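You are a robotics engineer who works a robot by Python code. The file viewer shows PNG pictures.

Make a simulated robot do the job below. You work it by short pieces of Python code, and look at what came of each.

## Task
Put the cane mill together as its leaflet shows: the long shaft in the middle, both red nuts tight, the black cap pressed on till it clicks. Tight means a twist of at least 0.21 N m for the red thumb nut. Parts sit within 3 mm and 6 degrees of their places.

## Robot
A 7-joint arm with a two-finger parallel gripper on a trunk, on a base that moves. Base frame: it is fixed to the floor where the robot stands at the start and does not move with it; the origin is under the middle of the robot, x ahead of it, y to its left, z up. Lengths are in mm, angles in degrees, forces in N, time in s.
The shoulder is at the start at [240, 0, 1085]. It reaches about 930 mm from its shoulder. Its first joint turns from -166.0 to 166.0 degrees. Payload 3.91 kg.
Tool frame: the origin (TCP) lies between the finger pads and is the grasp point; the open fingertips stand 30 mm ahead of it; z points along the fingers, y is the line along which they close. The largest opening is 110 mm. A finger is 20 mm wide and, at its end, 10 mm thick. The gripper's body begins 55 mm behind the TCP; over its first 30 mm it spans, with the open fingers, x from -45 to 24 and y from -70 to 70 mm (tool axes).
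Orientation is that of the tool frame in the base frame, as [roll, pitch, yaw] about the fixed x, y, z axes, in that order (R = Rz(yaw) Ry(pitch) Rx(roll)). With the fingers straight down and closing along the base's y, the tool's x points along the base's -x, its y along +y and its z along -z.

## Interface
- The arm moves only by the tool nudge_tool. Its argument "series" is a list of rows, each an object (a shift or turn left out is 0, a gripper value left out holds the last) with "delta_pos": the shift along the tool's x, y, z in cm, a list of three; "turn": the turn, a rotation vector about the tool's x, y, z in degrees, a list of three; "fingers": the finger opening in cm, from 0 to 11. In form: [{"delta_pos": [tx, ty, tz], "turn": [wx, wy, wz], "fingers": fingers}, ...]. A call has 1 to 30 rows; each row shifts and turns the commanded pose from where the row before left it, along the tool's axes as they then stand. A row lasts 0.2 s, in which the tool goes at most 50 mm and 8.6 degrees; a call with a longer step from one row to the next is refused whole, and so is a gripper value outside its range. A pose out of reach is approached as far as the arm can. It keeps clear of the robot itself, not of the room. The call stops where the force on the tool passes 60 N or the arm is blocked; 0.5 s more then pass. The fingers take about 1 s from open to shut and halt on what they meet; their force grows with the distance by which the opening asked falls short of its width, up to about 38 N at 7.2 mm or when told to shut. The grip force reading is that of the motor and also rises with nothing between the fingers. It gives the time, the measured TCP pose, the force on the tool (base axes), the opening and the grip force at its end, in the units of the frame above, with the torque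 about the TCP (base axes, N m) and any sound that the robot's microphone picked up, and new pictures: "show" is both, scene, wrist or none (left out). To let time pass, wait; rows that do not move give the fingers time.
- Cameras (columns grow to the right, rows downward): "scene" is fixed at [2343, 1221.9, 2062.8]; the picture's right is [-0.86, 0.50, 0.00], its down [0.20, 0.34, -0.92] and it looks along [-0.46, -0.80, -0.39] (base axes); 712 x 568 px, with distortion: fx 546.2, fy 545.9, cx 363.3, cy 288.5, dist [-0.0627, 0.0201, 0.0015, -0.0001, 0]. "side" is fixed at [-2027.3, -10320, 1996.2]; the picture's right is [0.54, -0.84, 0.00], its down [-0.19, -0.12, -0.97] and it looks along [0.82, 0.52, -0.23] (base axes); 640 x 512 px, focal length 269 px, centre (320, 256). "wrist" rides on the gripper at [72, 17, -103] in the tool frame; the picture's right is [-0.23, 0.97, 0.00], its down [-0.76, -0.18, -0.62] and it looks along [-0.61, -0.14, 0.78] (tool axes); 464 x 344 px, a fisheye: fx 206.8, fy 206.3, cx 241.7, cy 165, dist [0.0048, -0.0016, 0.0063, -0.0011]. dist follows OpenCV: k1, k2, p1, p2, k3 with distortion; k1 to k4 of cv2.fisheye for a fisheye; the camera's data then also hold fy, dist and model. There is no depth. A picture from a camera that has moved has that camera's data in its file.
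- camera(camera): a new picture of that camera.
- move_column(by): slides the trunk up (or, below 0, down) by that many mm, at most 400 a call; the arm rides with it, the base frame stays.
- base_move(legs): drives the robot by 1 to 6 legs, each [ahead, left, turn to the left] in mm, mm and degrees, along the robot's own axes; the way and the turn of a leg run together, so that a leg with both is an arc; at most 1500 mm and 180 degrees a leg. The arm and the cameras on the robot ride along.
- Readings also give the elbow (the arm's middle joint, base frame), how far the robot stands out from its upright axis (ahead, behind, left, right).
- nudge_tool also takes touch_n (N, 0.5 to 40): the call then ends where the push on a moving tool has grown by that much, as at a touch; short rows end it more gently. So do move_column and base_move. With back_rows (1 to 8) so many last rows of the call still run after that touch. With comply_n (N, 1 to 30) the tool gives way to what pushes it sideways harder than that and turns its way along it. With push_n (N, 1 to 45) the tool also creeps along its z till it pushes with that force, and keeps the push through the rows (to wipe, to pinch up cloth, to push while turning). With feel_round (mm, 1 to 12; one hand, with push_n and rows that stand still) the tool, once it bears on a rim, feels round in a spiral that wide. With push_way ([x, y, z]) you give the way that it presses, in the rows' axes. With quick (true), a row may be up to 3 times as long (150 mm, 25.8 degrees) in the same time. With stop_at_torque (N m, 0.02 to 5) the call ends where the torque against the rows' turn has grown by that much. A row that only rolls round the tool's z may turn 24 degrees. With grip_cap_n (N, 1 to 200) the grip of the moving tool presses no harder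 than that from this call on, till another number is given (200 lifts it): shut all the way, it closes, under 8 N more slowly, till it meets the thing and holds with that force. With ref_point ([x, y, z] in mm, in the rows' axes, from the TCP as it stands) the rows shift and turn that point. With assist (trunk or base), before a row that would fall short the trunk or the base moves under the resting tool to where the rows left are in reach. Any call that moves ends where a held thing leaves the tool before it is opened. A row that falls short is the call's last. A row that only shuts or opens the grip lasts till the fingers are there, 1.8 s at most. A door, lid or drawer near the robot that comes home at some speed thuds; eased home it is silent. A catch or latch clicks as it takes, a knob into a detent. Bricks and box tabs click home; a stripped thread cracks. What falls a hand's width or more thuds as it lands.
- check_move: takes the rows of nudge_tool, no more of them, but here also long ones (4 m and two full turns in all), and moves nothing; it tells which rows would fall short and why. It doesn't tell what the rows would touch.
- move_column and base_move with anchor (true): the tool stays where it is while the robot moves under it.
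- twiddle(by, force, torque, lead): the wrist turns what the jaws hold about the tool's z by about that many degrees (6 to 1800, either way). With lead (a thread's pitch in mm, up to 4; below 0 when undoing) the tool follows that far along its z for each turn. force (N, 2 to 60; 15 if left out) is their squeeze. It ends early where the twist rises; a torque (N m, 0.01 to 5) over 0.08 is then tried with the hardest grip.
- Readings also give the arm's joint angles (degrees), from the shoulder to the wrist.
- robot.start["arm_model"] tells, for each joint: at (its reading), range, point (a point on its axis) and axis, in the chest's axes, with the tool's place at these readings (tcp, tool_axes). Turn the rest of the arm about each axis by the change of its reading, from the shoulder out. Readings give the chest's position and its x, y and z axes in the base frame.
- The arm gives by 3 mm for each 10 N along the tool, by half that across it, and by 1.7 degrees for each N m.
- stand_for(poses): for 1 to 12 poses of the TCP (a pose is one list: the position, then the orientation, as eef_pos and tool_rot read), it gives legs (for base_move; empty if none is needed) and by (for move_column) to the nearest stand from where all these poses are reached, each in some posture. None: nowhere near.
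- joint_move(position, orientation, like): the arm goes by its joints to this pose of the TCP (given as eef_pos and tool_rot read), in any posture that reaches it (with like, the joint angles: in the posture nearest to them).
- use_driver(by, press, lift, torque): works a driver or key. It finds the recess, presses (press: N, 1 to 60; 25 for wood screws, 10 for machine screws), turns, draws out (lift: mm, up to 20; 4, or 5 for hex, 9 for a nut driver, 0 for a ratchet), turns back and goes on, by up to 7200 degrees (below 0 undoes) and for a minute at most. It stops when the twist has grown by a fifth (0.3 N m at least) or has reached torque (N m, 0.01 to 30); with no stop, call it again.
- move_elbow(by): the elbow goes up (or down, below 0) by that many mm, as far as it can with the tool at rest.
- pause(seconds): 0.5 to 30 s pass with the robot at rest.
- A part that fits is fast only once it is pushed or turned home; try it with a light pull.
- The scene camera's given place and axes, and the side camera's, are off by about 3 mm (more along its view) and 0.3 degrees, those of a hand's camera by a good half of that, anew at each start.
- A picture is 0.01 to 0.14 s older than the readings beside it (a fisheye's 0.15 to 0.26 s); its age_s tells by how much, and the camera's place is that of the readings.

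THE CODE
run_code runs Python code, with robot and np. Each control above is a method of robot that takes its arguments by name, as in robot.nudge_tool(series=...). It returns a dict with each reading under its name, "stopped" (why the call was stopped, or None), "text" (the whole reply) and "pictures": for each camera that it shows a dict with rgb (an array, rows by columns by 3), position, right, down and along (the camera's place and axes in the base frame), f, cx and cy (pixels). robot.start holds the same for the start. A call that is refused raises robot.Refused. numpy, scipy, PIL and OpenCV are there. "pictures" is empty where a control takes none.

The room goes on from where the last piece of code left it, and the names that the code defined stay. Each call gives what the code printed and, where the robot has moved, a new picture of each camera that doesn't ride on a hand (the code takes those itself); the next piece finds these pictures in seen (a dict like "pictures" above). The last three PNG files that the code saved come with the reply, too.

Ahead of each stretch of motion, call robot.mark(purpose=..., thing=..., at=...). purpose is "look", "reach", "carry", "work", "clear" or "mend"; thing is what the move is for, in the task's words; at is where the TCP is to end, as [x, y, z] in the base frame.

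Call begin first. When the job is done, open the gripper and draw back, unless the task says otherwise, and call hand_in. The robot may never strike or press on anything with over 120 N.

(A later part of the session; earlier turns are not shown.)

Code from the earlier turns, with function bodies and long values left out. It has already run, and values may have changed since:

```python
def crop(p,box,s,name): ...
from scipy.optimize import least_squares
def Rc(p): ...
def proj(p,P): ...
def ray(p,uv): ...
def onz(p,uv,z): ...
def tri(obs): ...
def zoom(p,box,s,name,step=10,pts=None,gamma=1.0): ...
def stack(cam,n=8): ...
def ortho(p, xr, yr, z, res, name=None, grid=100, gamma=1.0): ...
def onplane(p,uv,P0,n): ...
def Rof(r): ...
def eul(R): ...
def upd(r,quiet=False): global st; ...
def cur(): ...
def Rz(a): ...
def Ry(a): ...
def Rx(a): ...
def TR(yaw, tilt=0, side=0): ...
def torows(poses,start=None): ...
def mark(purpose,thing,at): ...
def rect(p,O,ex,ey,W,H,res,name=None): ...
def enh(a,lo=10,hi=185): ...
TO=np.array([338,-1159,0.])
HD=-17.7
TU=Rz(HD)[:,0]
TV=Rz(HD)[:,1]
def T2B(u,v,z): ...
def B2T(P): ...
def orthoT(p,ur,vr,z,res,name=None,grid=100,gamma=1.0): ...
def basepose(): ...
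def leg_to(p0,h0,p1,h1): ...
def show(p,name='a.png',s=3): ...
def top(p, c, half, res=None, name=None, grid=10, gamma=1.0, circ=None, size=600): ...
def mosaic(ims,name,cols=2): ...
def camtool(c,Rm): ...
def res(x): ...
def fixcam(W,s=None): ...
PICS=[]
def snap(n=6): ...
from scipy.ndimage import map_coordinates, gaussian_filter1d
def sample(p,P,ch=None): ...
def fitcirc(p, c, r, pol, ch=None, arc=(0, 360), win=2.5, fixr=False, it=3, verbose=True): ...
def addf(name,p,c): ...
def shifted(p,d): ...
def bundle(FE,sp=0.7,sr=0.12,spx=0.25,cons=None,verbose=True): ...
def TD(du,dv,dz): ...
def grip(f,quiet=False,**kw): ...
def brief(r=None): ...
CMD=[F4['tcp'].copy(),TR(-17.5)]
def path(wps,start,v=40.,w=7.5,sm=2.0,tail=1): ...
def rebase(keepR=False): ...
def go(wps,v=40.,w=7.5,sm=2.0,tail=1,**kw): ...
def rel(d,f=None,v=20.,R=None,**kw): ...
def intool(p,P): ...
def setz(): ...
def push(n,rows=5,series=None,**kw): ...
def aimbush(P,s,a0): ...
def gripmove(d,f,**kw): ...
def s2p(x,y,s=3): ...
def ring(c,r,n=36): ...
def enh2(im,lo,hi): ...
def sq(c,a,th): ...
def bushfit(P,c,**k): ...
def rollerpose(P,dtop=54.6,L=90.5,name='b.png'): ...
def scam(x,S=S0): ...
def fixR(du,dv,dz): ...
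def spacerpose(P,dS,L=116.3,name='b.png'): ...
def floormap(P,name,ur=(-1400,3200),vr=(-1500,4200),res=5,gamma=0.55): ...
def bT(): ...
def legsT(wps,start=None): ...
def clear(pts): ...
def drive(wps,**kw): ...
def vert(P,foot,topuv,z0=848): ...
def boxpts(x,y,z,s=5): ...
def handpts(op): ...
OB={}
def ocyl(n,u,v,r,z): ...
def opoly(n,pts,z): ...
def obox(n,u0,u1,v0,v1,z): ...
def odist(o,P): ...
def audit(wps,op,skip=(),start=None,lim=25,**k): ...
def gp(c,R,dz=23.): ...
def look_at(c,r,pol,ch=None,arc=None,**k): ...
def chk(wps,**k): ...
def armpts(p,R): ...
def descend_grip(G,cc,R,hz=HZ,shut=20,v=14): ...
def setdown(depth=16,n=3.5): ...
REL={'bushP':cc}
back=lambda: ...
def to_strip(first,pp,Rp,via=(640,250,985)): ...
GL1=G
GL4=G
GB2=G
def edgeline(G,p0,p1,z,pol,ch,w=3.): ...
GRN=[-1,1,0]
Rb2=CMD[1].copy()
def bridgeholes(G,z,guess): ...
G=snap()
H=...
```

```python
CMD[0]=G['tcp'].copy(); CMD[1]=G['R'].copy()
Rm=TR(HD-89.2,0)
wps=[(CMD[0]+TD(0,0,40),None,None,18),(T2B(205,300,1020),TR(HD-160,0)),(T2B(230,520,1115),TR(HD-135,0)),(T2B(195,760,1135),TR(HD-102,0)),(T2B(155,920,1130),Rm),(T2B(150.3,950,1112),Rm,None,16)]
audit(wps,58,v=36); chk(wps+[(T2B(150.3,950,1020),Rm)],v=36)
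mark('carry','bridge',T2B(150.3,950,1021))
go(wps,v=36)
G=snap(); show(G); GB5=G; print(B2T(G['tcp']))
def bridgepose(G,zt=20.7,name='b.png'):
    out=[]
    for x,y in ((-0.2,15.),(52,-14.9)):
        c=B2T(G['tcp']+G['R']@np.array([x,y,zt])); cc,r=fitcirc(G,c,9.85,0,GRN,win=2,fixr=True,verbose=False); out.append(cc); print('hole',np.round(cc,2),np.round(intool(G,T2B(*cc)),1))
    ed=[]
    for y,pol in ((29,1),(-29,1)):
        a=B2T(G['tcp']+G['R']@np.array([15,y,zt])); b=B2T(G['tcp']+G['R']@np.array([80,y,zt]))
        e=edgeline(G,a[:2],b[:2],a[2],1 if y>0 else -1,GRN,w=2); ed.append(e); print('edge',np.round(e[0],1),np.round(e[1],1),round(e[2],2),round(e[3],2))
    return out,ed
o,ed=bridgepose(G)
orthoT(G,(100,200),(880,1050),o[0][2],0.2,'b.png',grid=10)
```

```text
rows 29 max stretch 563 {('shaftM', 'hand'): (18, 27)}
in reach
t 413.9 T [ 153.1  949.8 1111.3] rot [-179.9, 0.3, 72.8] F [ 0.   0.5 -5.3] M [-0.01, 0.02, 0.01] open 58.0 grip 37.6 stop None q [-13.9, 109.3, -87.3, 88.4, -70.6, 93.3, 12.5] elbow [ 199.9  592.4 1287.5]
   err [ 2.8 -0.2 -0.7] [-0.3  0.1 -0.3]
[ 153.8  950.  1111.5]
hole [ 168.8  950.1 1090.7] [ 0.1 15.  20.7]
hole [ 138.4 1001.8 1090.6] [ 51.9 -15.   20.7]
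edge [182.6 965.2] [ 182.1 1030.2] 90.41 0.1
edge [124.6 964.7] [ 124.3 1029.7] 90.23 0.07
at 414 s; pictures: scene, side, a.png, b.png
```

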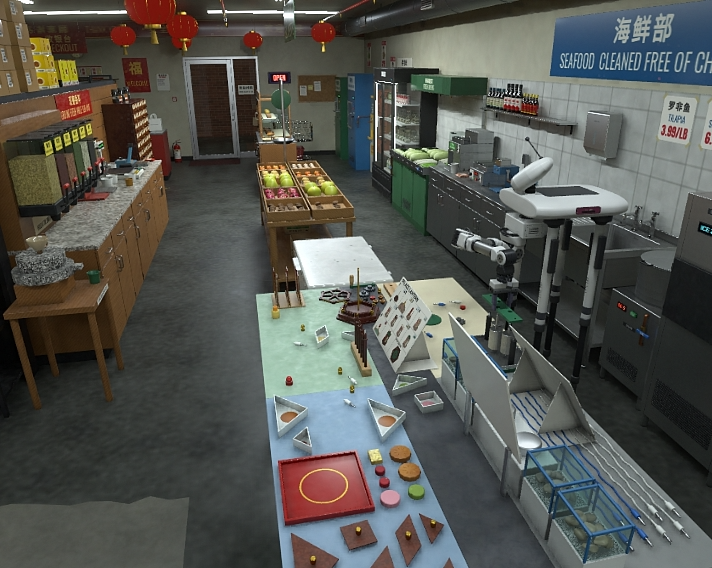

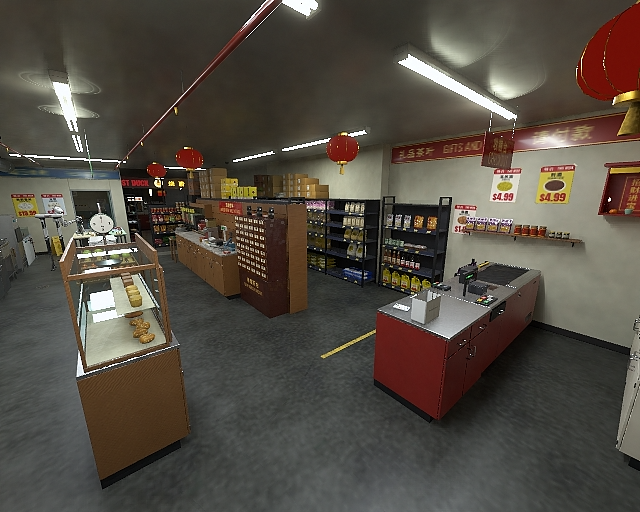

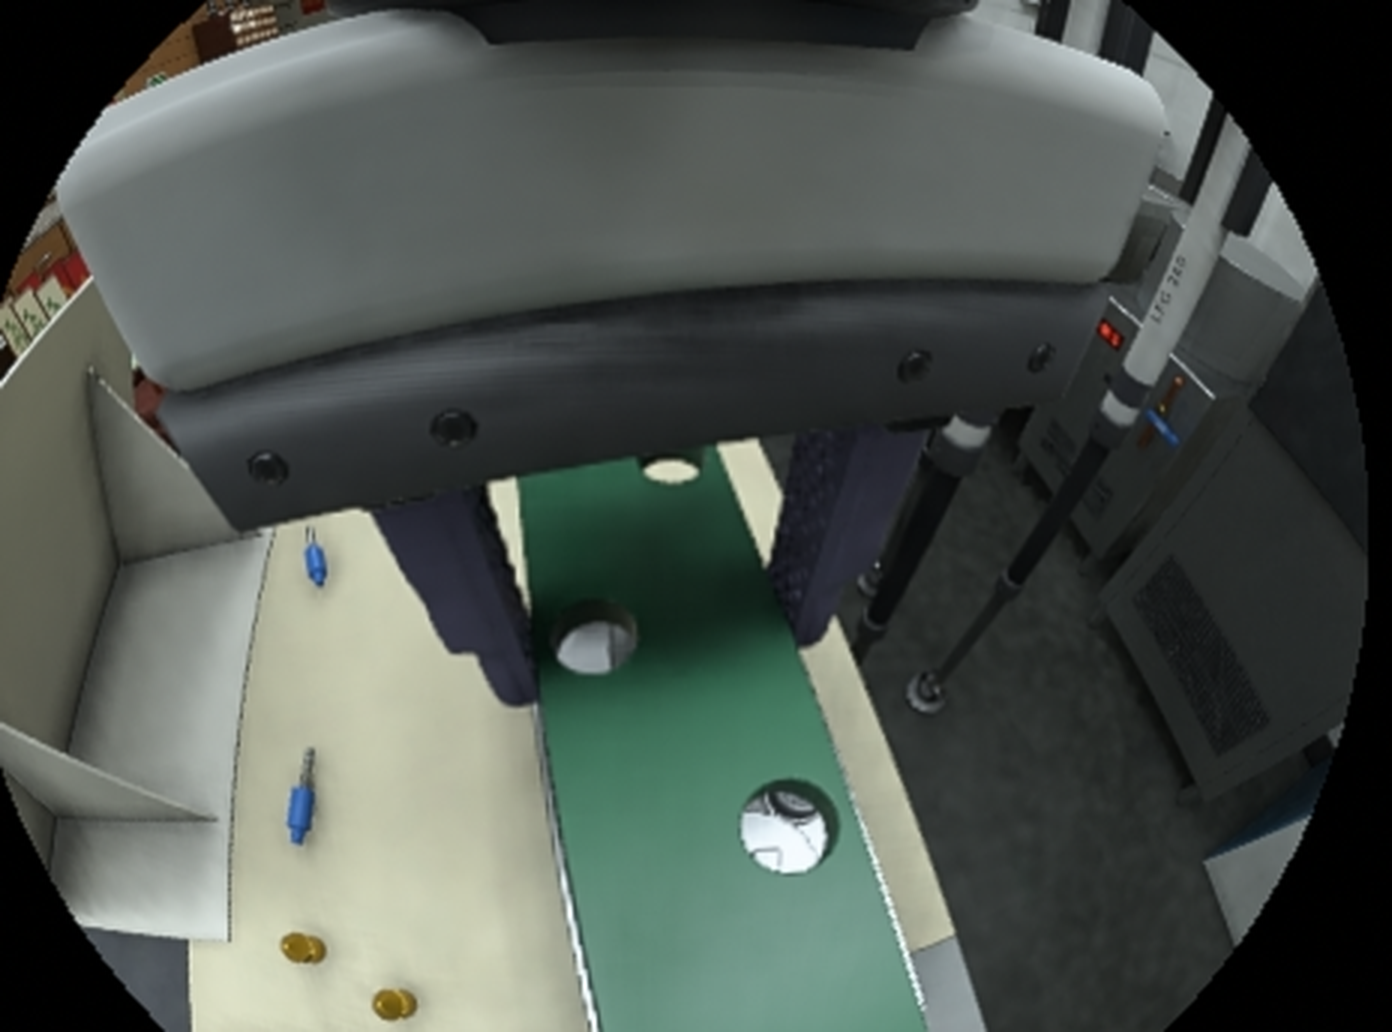

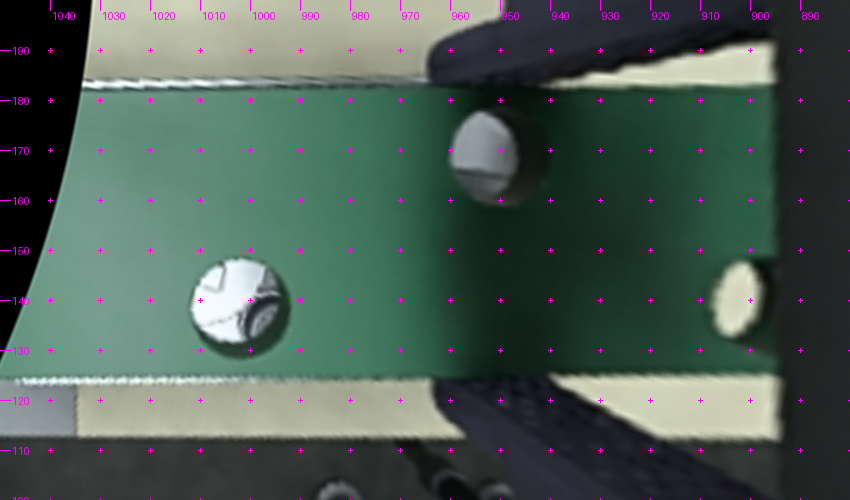

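```python
GL2=[p for p in PICS if abs(B2T(p['tcp'])[2]-1109.8)<0.2][-1]
ims=[]
for p in (GL2,GL4):
    ims+= [top(p,(145,1067.7,988.5),18,gamma=0.5,circ=[(145,1067.7,12.75)],size=400),top(p,(146.3,832.2,988.5),18,gamma=0.6,circ=[(146.3,832.2,12.75)],size=400),top(p,(134.6,1001.4,987),32,gamma=0.8,circ=[(134.6,1001.4,26.5)],size=400),top(p,(135.7,897.6,987),32,gamma=0.8,circ=[(135.7,897.6,26.5)],size=400)]
mosaic(ims,'b.png',cols=4)
print(fitcirc(GL4,(146,1066.5,988.7),12.75,1,None,arc=(-60,60),fixr=True))
for z in (986,988):
  for p in (GL1,GL2,GL4): print(z,fitcirc(p,(134.6,1001.4,z),26.5,0,None,win=3,verbose=False))
```

```text
circle [ 146.5 1066.4  988.7] r 12.75 rms 0.20 n 17
(array([ 146.5, 1066.4,  988.7]), 12.75)
986 (array([ 135.2, 1001.5,  986. ]), np.float64(26.8032662472091))
986 (array([ 134.2, 1001.5,  986. ]), np.float64(26.700883860834317))
986 (array([135.8, 999.1, 986. ]), np.float64(27.842990149843157))
988 (array([ 134.8, 1002.1,  988. ]), np.float64(26.60865401485509))
988 (array([ 133.6, 1002.3,  988. ]), np.float64(26.459337628255216))
988 (array([ 135. , 1000.4,  988. ]), np.float64(27.143371904777684))
at 414 s; pictures: b.png
```

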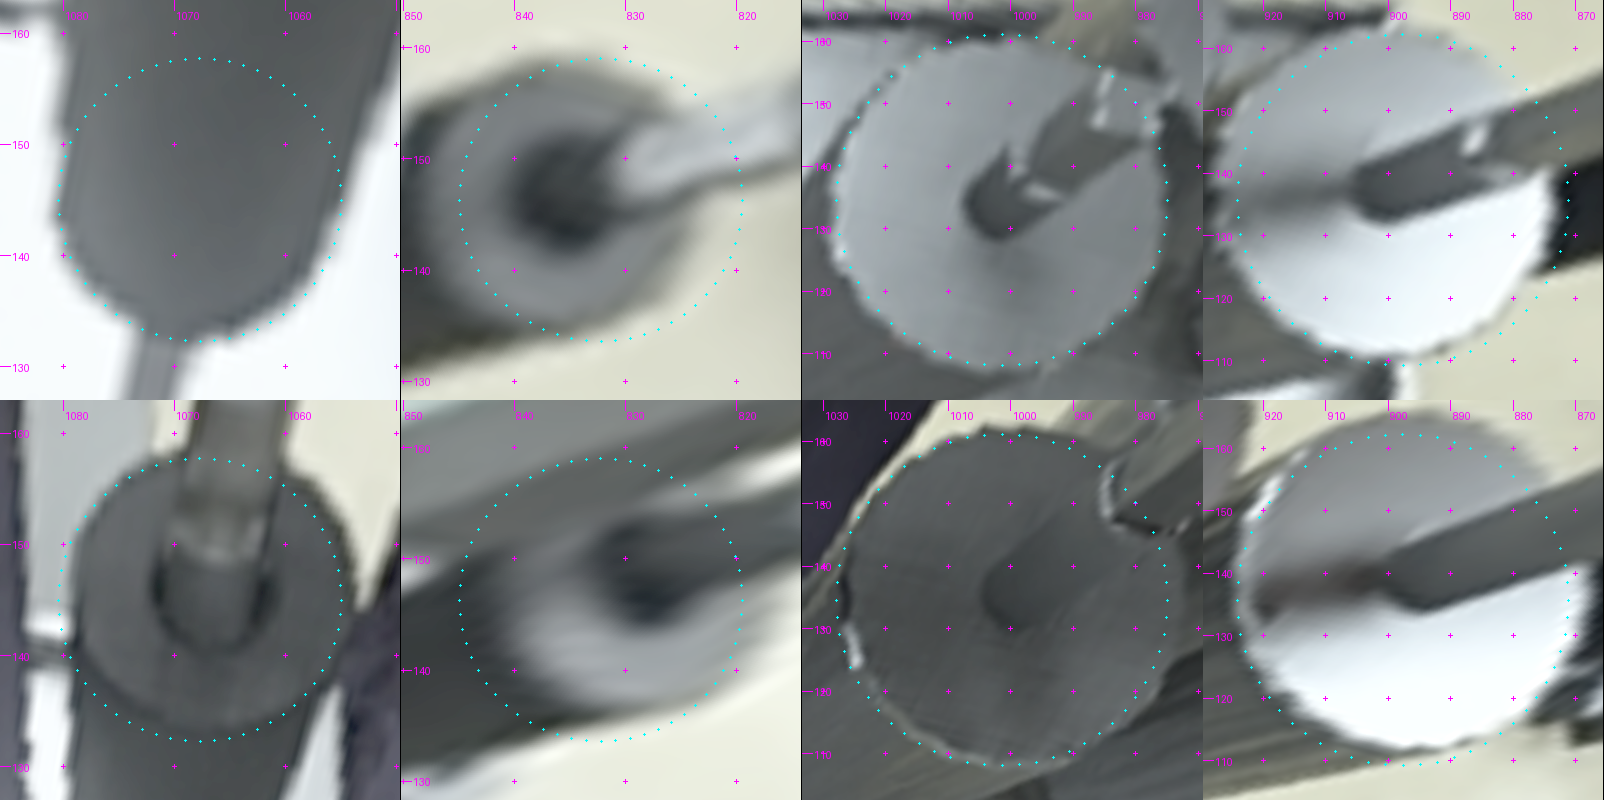

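```python
CMD[0]=G['tcp'].copy(); CMD[1]=G['R'].copy()
Rm=TR(HD-89.25,0)
r=go([(T2B(151.5,950,1098),Rm,None,5),(T2B(151.3,950,1051),Rm,None,5)],sm=0,tail=1,touch_n=6)
G=snap(); show(G); GB6=G; print(B2T(G['tcp']))
o,ed=bridgepose(G)
orthoT(G,(100,200),(880,1050),o[0][2],0.15,'b.png',grid=10,gamma=0.8)
```

```text
t 416.9 T [ 150.1  950.6 1047.5] rot [180.0, -0.2, 72.9] F [ 0.6  0.5 -5. ] M [0.02, 0.06, 0.01] open 58.0 grip 37.4 stop None q [-13.5, 105.0, -91.5, 92.5, -75.1, 87.7, 14.7] elbow [ 213.2  592.6 1260.3]
   err [-1.2  0.6 -3.5] [ 0.2  0.  -0.1]
[ 150.6  950.8 1048.8]
hole [ 165.6  950.8 1028.1] [-0.2 15.1 20.7]
hole [ 135.  1002.7 1028.3] [ 52.  -15.   20.7]
edge [179.3 966.2] [ 178.9 1031.2] 90.38 0.12
edge [121.4 965.6] [ 120.8 1030.6] 90.52 0.13
at 417 s; pictures: scene, side, a.png, b.png
```

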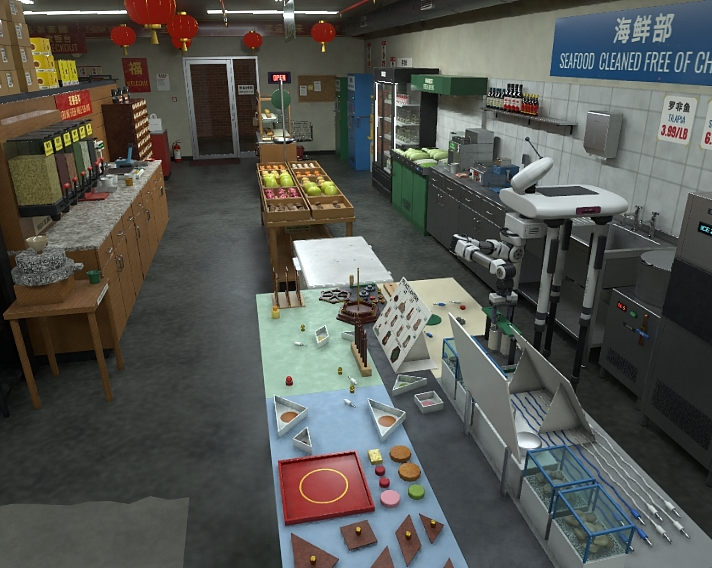

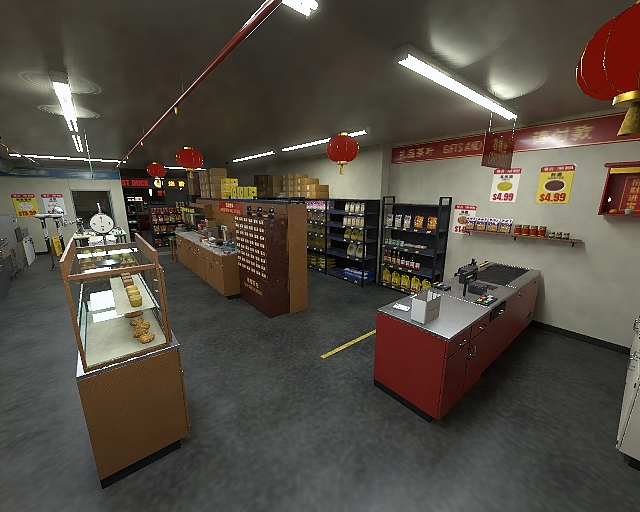

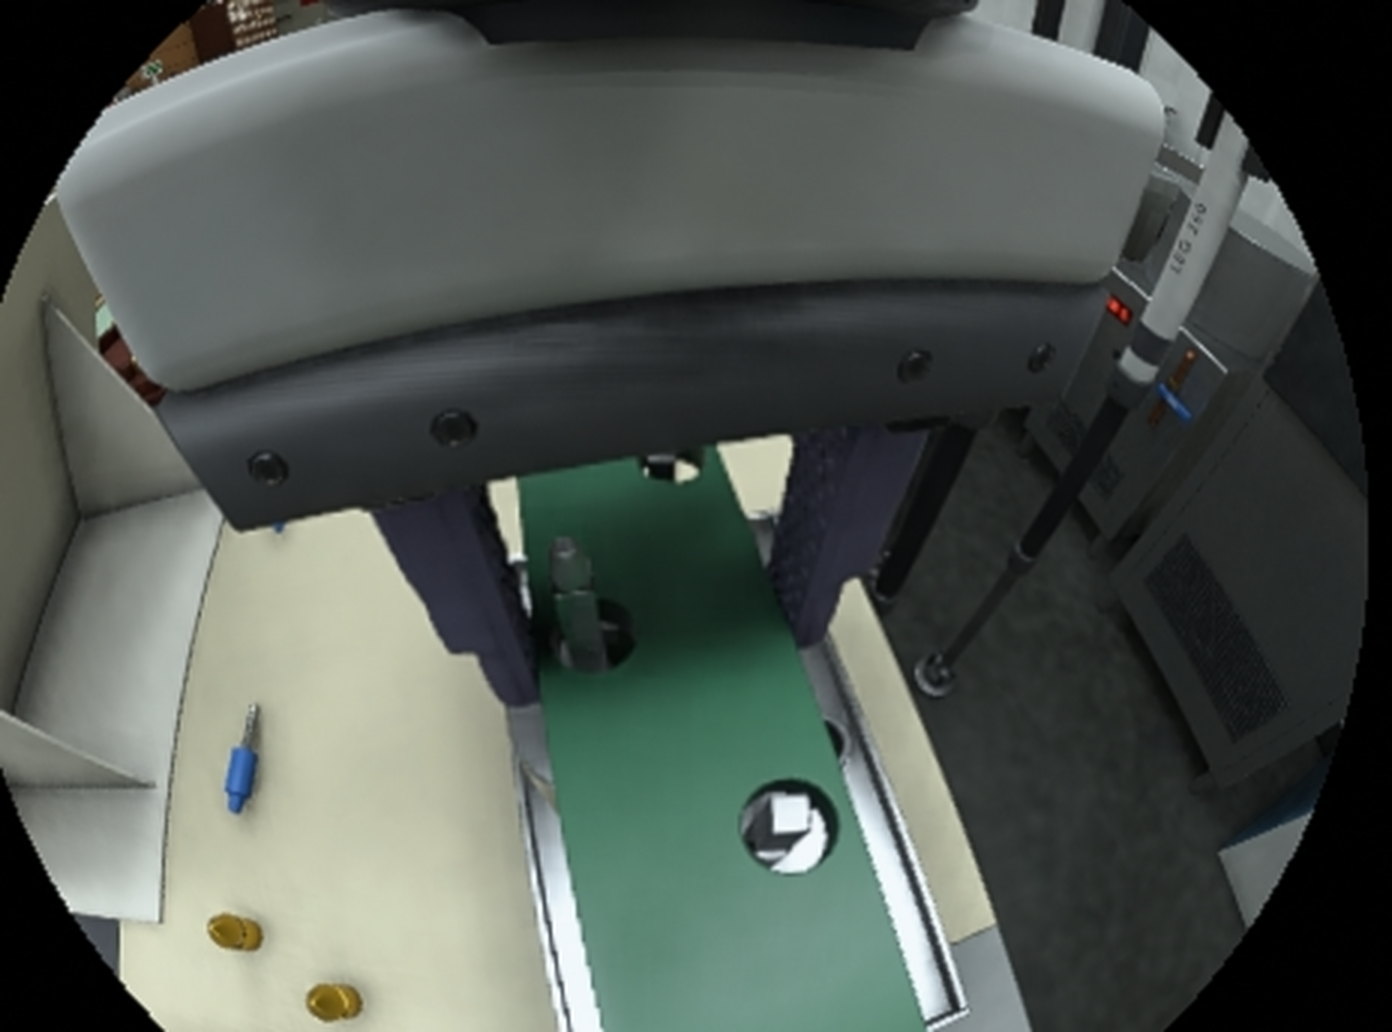

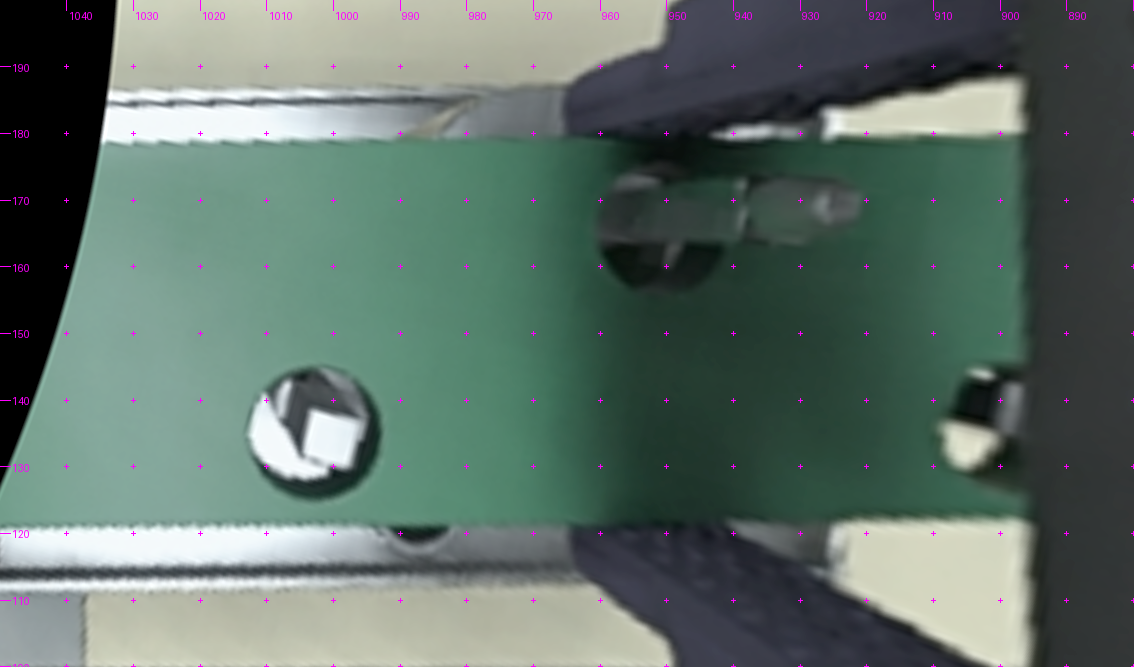

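```python
ims=[]
for p in (GL1,GL2,GB6):
    ims+=[orthoT(p,(20,240),(780,1130),884,0.28,None,grid=10,gamma=1.0)]
mosaic([ims[0],ims[2]],'b.png',cols=1)
```

```text
at 417 s; pictures: b.png
```

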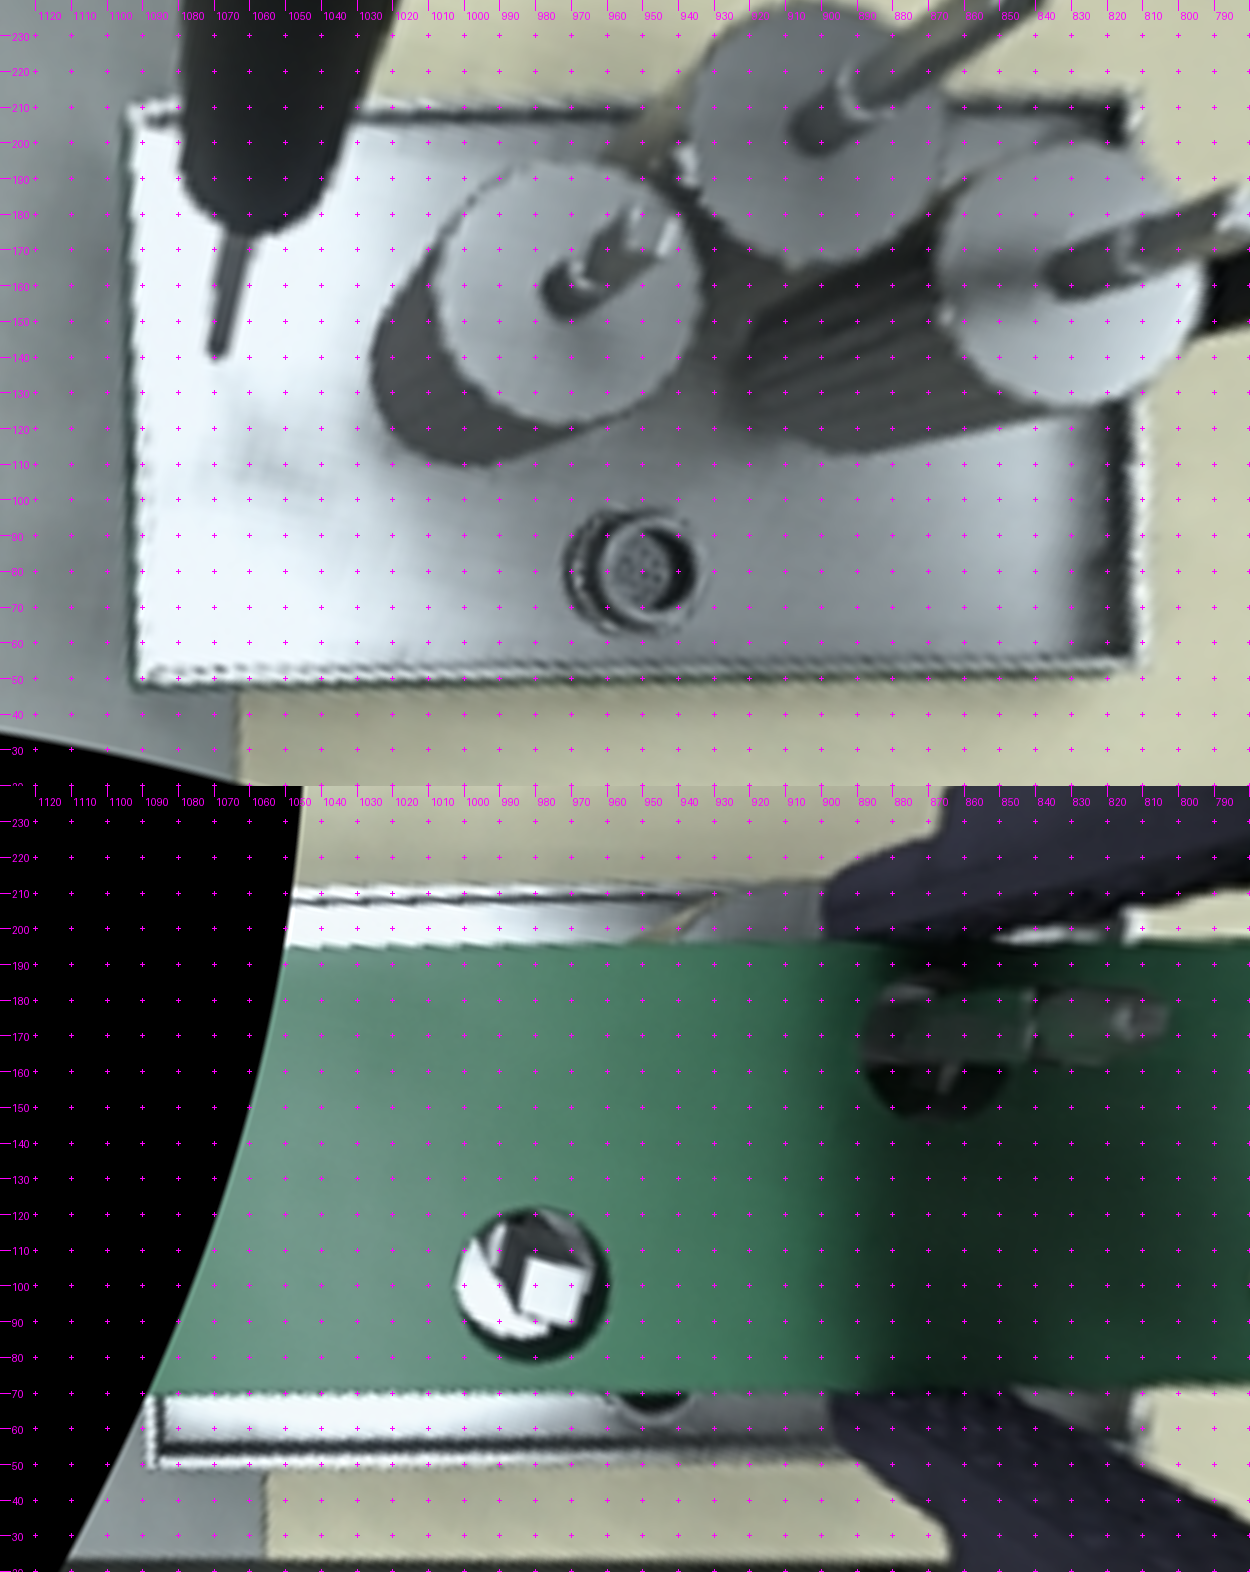

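```python
p0=CMD[0].copy()
Rm=Rz(0.2)@CMD[1]
r=go([(p0+TD(0.5,-1.2,-2),Rm,None,2),(p0+TD(0.5,-1.2,-32),Rm,None,3)],sm=0,tail=1,touch_n=10)
G=snap(); show(G); GB7=G; print(B2T(G['tcp']))
o,ed=bridgepose(G)
```

```text
>> stopped in row 12: the force on the tool changed by as much as was asked; the commanded pose now lies on the row's line, as far along as the tool got
STOPPED stopped in row 12: the force on the tool changed by as much as was asked; the commanded pose now lies on the row's line, as far along as the tool got
t 419.8 T [ 151.3  950.6 1023.4] rot [180.0, -0.2, 73.2] F [ 0.1 -0.2 -5.1] M [-0.02, 0.03, 0.0] open 58.0 grip 38.1 stop stopped in row 12: the force on the tool changed by as much as was asked; the commanded pose now lies on the row's line, as far along as the tool got q [-13.4, 103.3, -93.3, 93.4, -76.9, 85.8, 14.7] elbow [ 216.8  593.3 1245.6]
   err [-0.5  1.8  4.4] [ 0.2  0.  -0. ]
[ 150.7  949.6 1023.9]
hole [ 165.7  949.6 1003.2] [-0.3 15.1 20.7]
hole [ 134.5 1001.  1003.4] [ 51.6 -15.4  20.7]
edge [179.3 965.2] [ 178.5 1030.2] 90.73 0.13
edge [121.2 964.2] [ 119.4 1029.2] 91.55 0.38
at 420 s; pictures: scene, side, a.png
```

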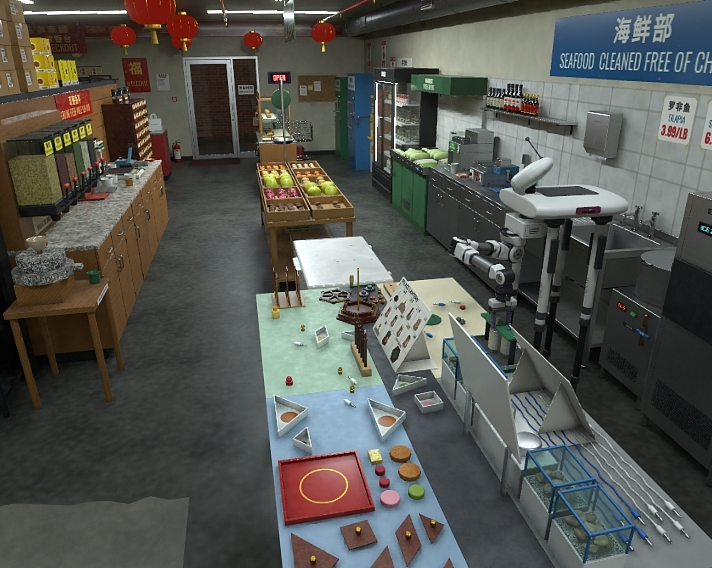

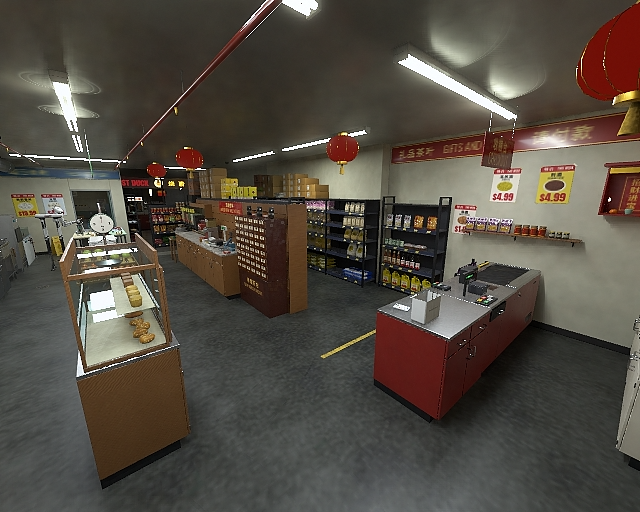

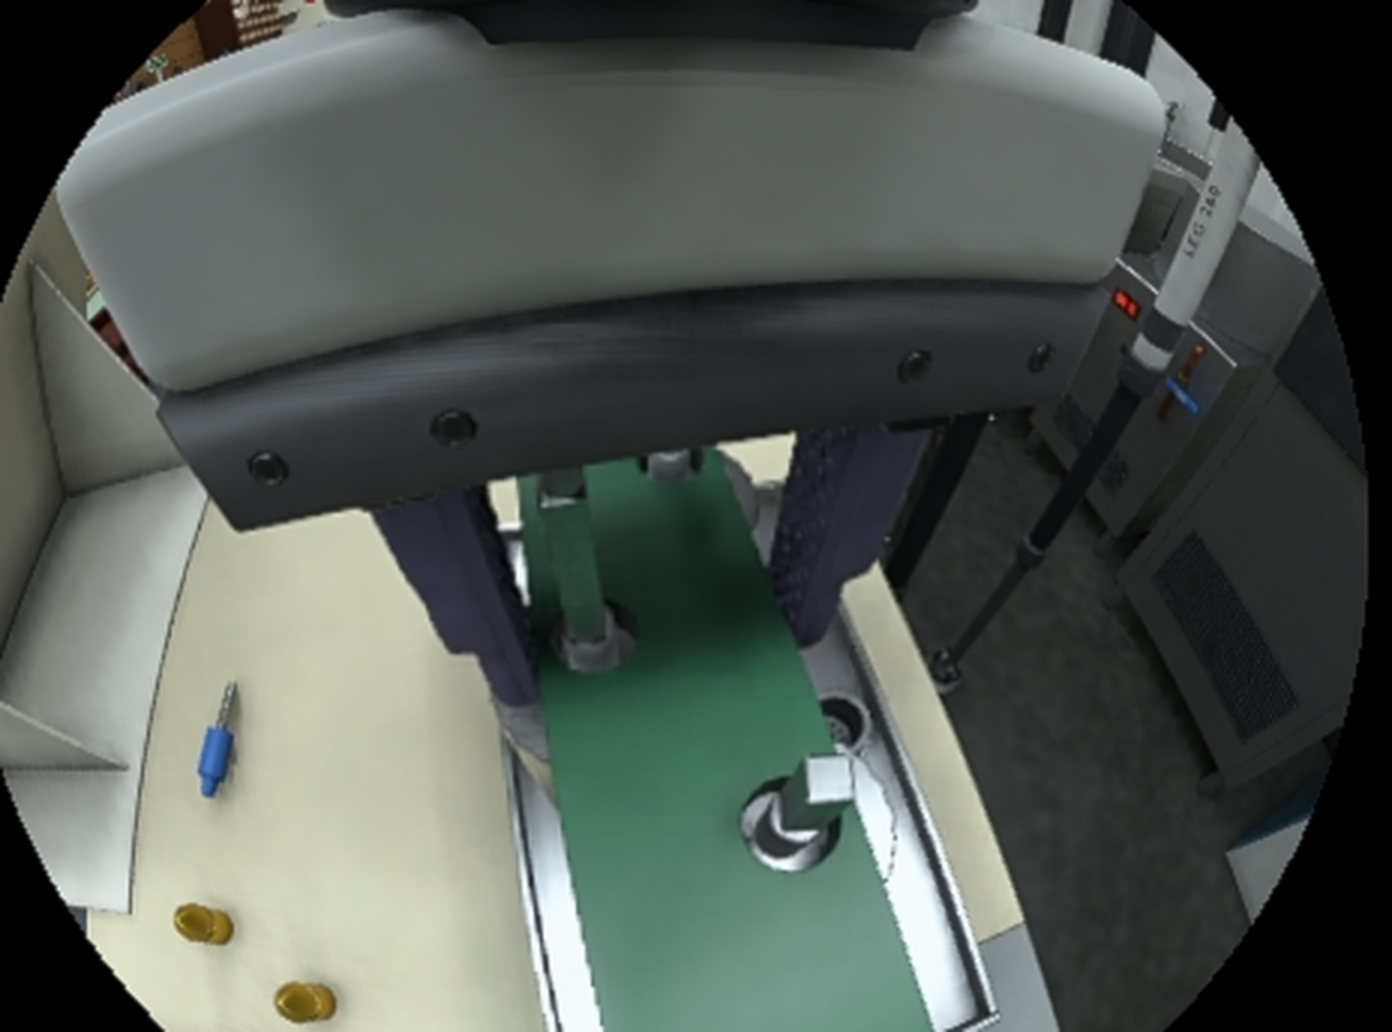

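```python
setz()
mark('work','bridge',T2B(151,950,1021))
push(6,rows=3)
G=snap(); print(B2T(G['tcp']))
mark('clear','bridge',T2B(151,940,1110))
grip(72,quiet=True); brief()
G=snap(); show(G); GB8=G; print(B2T(G['tcp']))
o,ed=bridgepose(G)
orthoT(G,(100,200),(880,1050),o[0][2],0.15,'b.png',grid=10,gamma=0.8)
```

```text
>> mean force: [-0.21, 0.28, -2.42]
t 420.6 T [ 151.2  949.7 1021.2] rot [180.0, 0.3, 73.2] F [0.5 0.7 0.2] M [-0.34, 0.09, -0.06] open 57.9 grip 38.3 stop None q [-13.7, 103.2, -93.7, 93.1, -77.0, 86.0, 14.5] elbow [ 211.5  593.9 1244.4]
[ 150.6  950.5 1021.5]
t 421.4 T [ 149.8  950.2 1019.9] rot [179.8, -0.1, 73.3] F [-0.2  0.3 -0.1] M [-0.02, -0.04, -0.01] open 71.9 grip 0.1 stop None q [-13.5, 103.1, -93.7, 93.5, -77.3, 85.6, 14.7] elbow [ 214.   594.9 1246.1]
[ 150.2  949.8 1020.2]
hole [165.3 949.9 999.5] [-0.2 15.  20.7]
hole [ 134.2 1001.7  999.5] [ 52.1 -15.3  20.7]
edge [179.1 965.4] [ 177.9 1030.4] 91.0 0.12
edge [120.7 964.4] [ 119.3 1029.4] 91.19 0.37
at 421 s; pictures: scene, side, a.png, b.png
```

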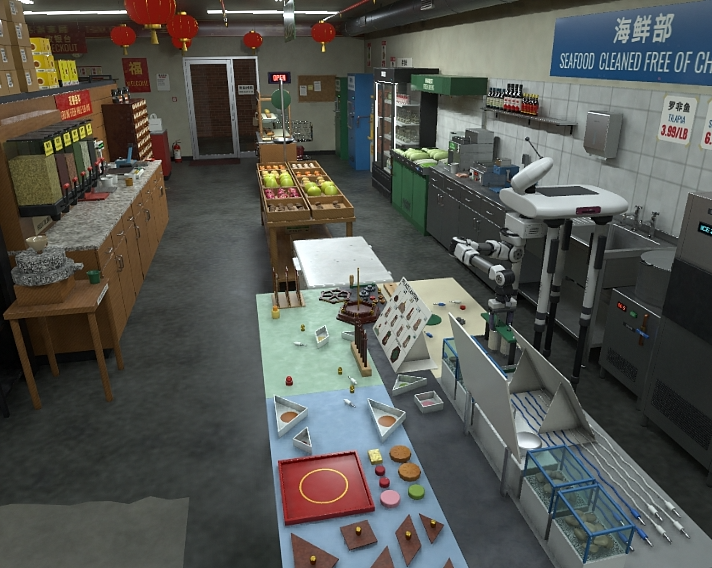

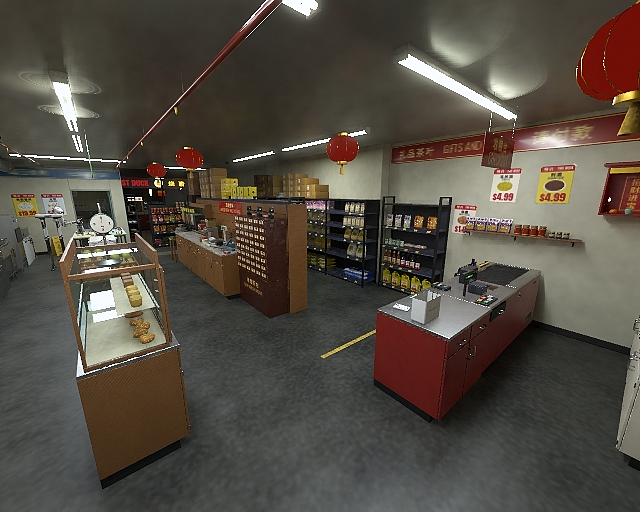

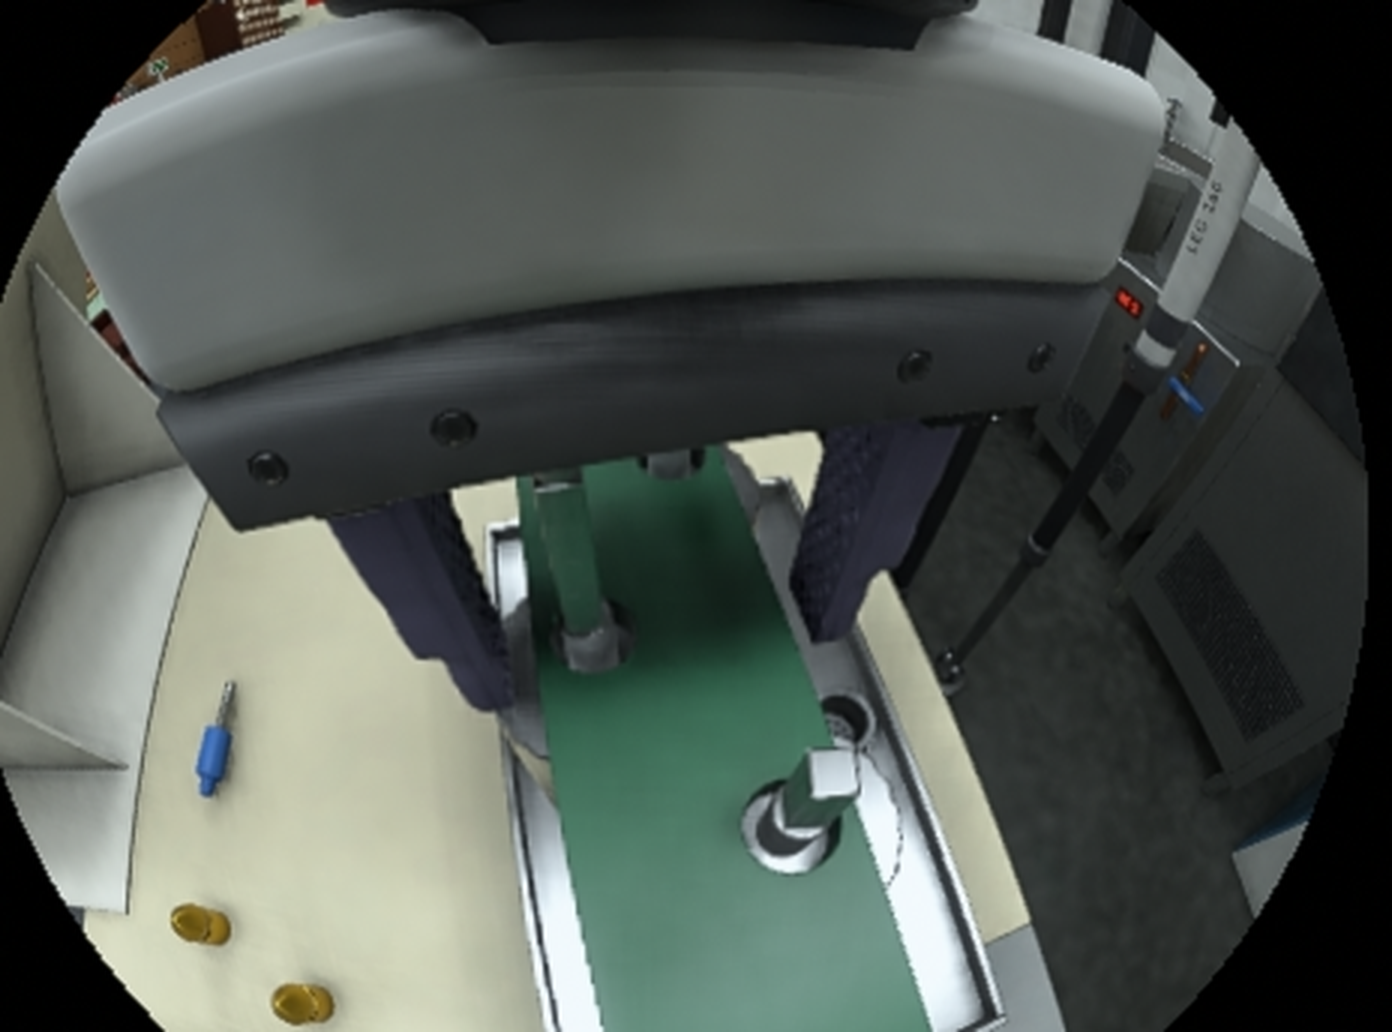

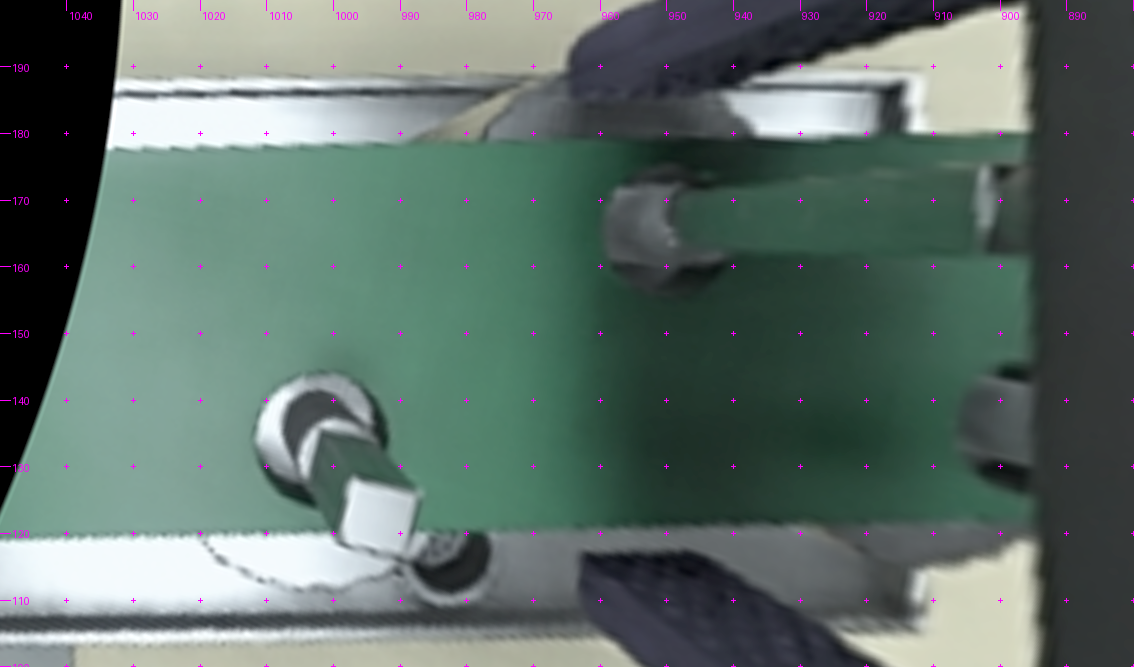

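```python
opoly('bridge',[(122.3,815),(180.3,815.8),(177.7,1085.4),(119.7,1084.6)],1000)
for k in ('rolM','rolR','rolL','spacerR','spacerL'): OB.pop(k)
ocyl('nutN',113,450,15,863); ocyl('gearN',194,598.5,36,860); ocyl('gearN hub',194,598.5,13,875)
CMD[0]=G['tcp'].copy(); CMD[1]=G['R'].copy()
Rk=TR(HD-25,0)
c=(503.5,291.5)
ph=T2B(c[0]-3,c[1],932)
wps=[(CMD[0]+TD(0,0,50),None,None,25),(T2B(155,925,1120),None),(T2B(240,700,1110),TR(HD-70,0),42),(T2B(400,420,1020),TR(HD-40,0)),(ph+TD(-20,22,35),Rk),(ph,Rk,None,25)]
audit(wps,72); 
audit([(T2B(c[0],c[1],889.5),Rk)],42,start=[ph,Rk])
chk(wps+[(T2B(c[0],c[1],889.5),Rk)])
for n,c_,ps in (('Q',(499,233),-25),('R',(541.4,286),-25),('nut',(543,227.5),-30)):
    R_=TR(HD+ps,0); audit([(T2B(c_[0],c_[1],886),R_)],42,start=[T2B(c_[0],c_[1],930),R_])
```

```text
rows 27 max stretch 648 {('shaftM', 'hand'): (15, 0), ('bridge', 'hand'): (7, 0)}
rows 3 max stretch 654 {('bushP', 'hand'): (6, 1), ('bushQ', 'hand'): (11, 1), ('bushR', 'hand'): (13, 1)}
in reach
rows 3 max stretch 670 {('bushP', 'hand'): (11, 1), ('bushQ', 'hand'): (6, 1), ('bushR', 'hand'): (15, 1), ('nutS', 'hand'): (18, 1)}
rows 3 max stretch 692 {('bushP', 'hand'): (14, 1), ('bushQ', 'hand'): (15, 1), ('bushR', 'hand'): (6, 1), ('nutS', 'hand'): (12, 1), ('lantern base', 'hand'): (24, 1)}
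rows 3 max stretch 712 {('bushQ', 'hand'): (16, 1), ('bushR', 'hand'): (13, 1), ('nutS', 'hand'): (6, 1), ('capS', 'hand'): (14, 1), ('gear2S', 'hand'): (22, 1)}
at 421 s; pictures: scene, side
```

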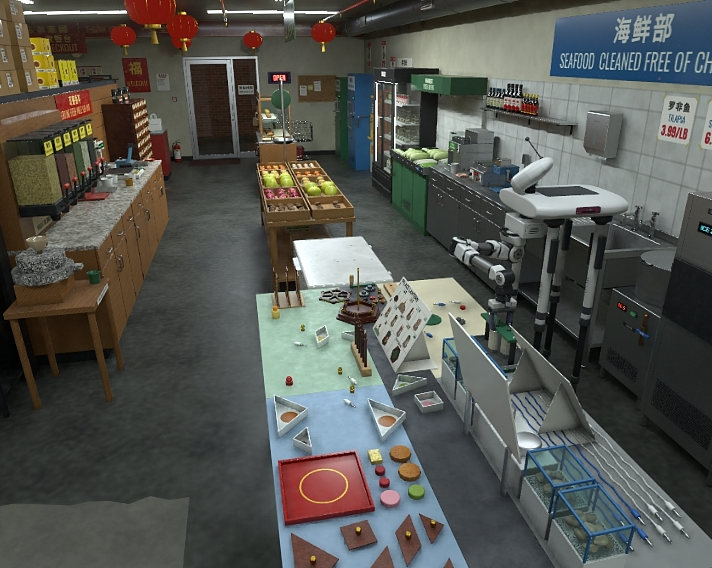

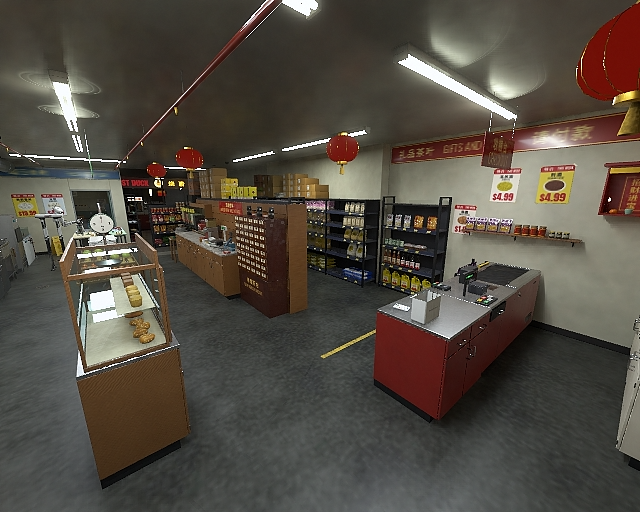

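```python
wps[0]=(CMD[0]+TD(0,0,75),None,None,28)
mark('reach','upper bush',T2B(c[0],c[1],889.5))
go(wps)
G,cc=look_at((c[0],c[1],866),15,-1,[1,0,-1],arc=80,fixr=True,win=5)
print(B2T(G['tcp'])); c2,_=fitcirc(G,cc,7.7,1)
for k in ('bushQ','bushR'): fitcirc(G,REL[k],15,-1,[1,0,-1],arc=(-90,50),fixr=True,win=4)
GU1=G
```

```text
t 427.1 T [502.  291.9 930.7] rot [-180.0, -0.3, 137.1] F [-1.2  0.4 -0.2] M [-0.03, 0.0, -0.03] open 41.9 grip 0.0 stop None q [48.2, 86.4, -88.7, 63.3, -93.6, 89.7, -140.1] elbow [ 146.5  233.3 1141.3]
   err [ 1.5  0.4 -1.3] [ 0.1  0.3 -0.2]
circle [506.7 291.5 866. ] r 15.00 rms 0.14 n 32
[501.7 291.9 931.2]
circle [506.6 291.6 866. ] r 6.92 rms 0.20 n 72
circle [496.4 234.1 866. ] r 15.00 rms 0.59 n 23
circle [544.3 286.1 866. ] r 15.00 rms 0.37 n 28
at 427 s; pictures: scene, side, b.png, a.png
```

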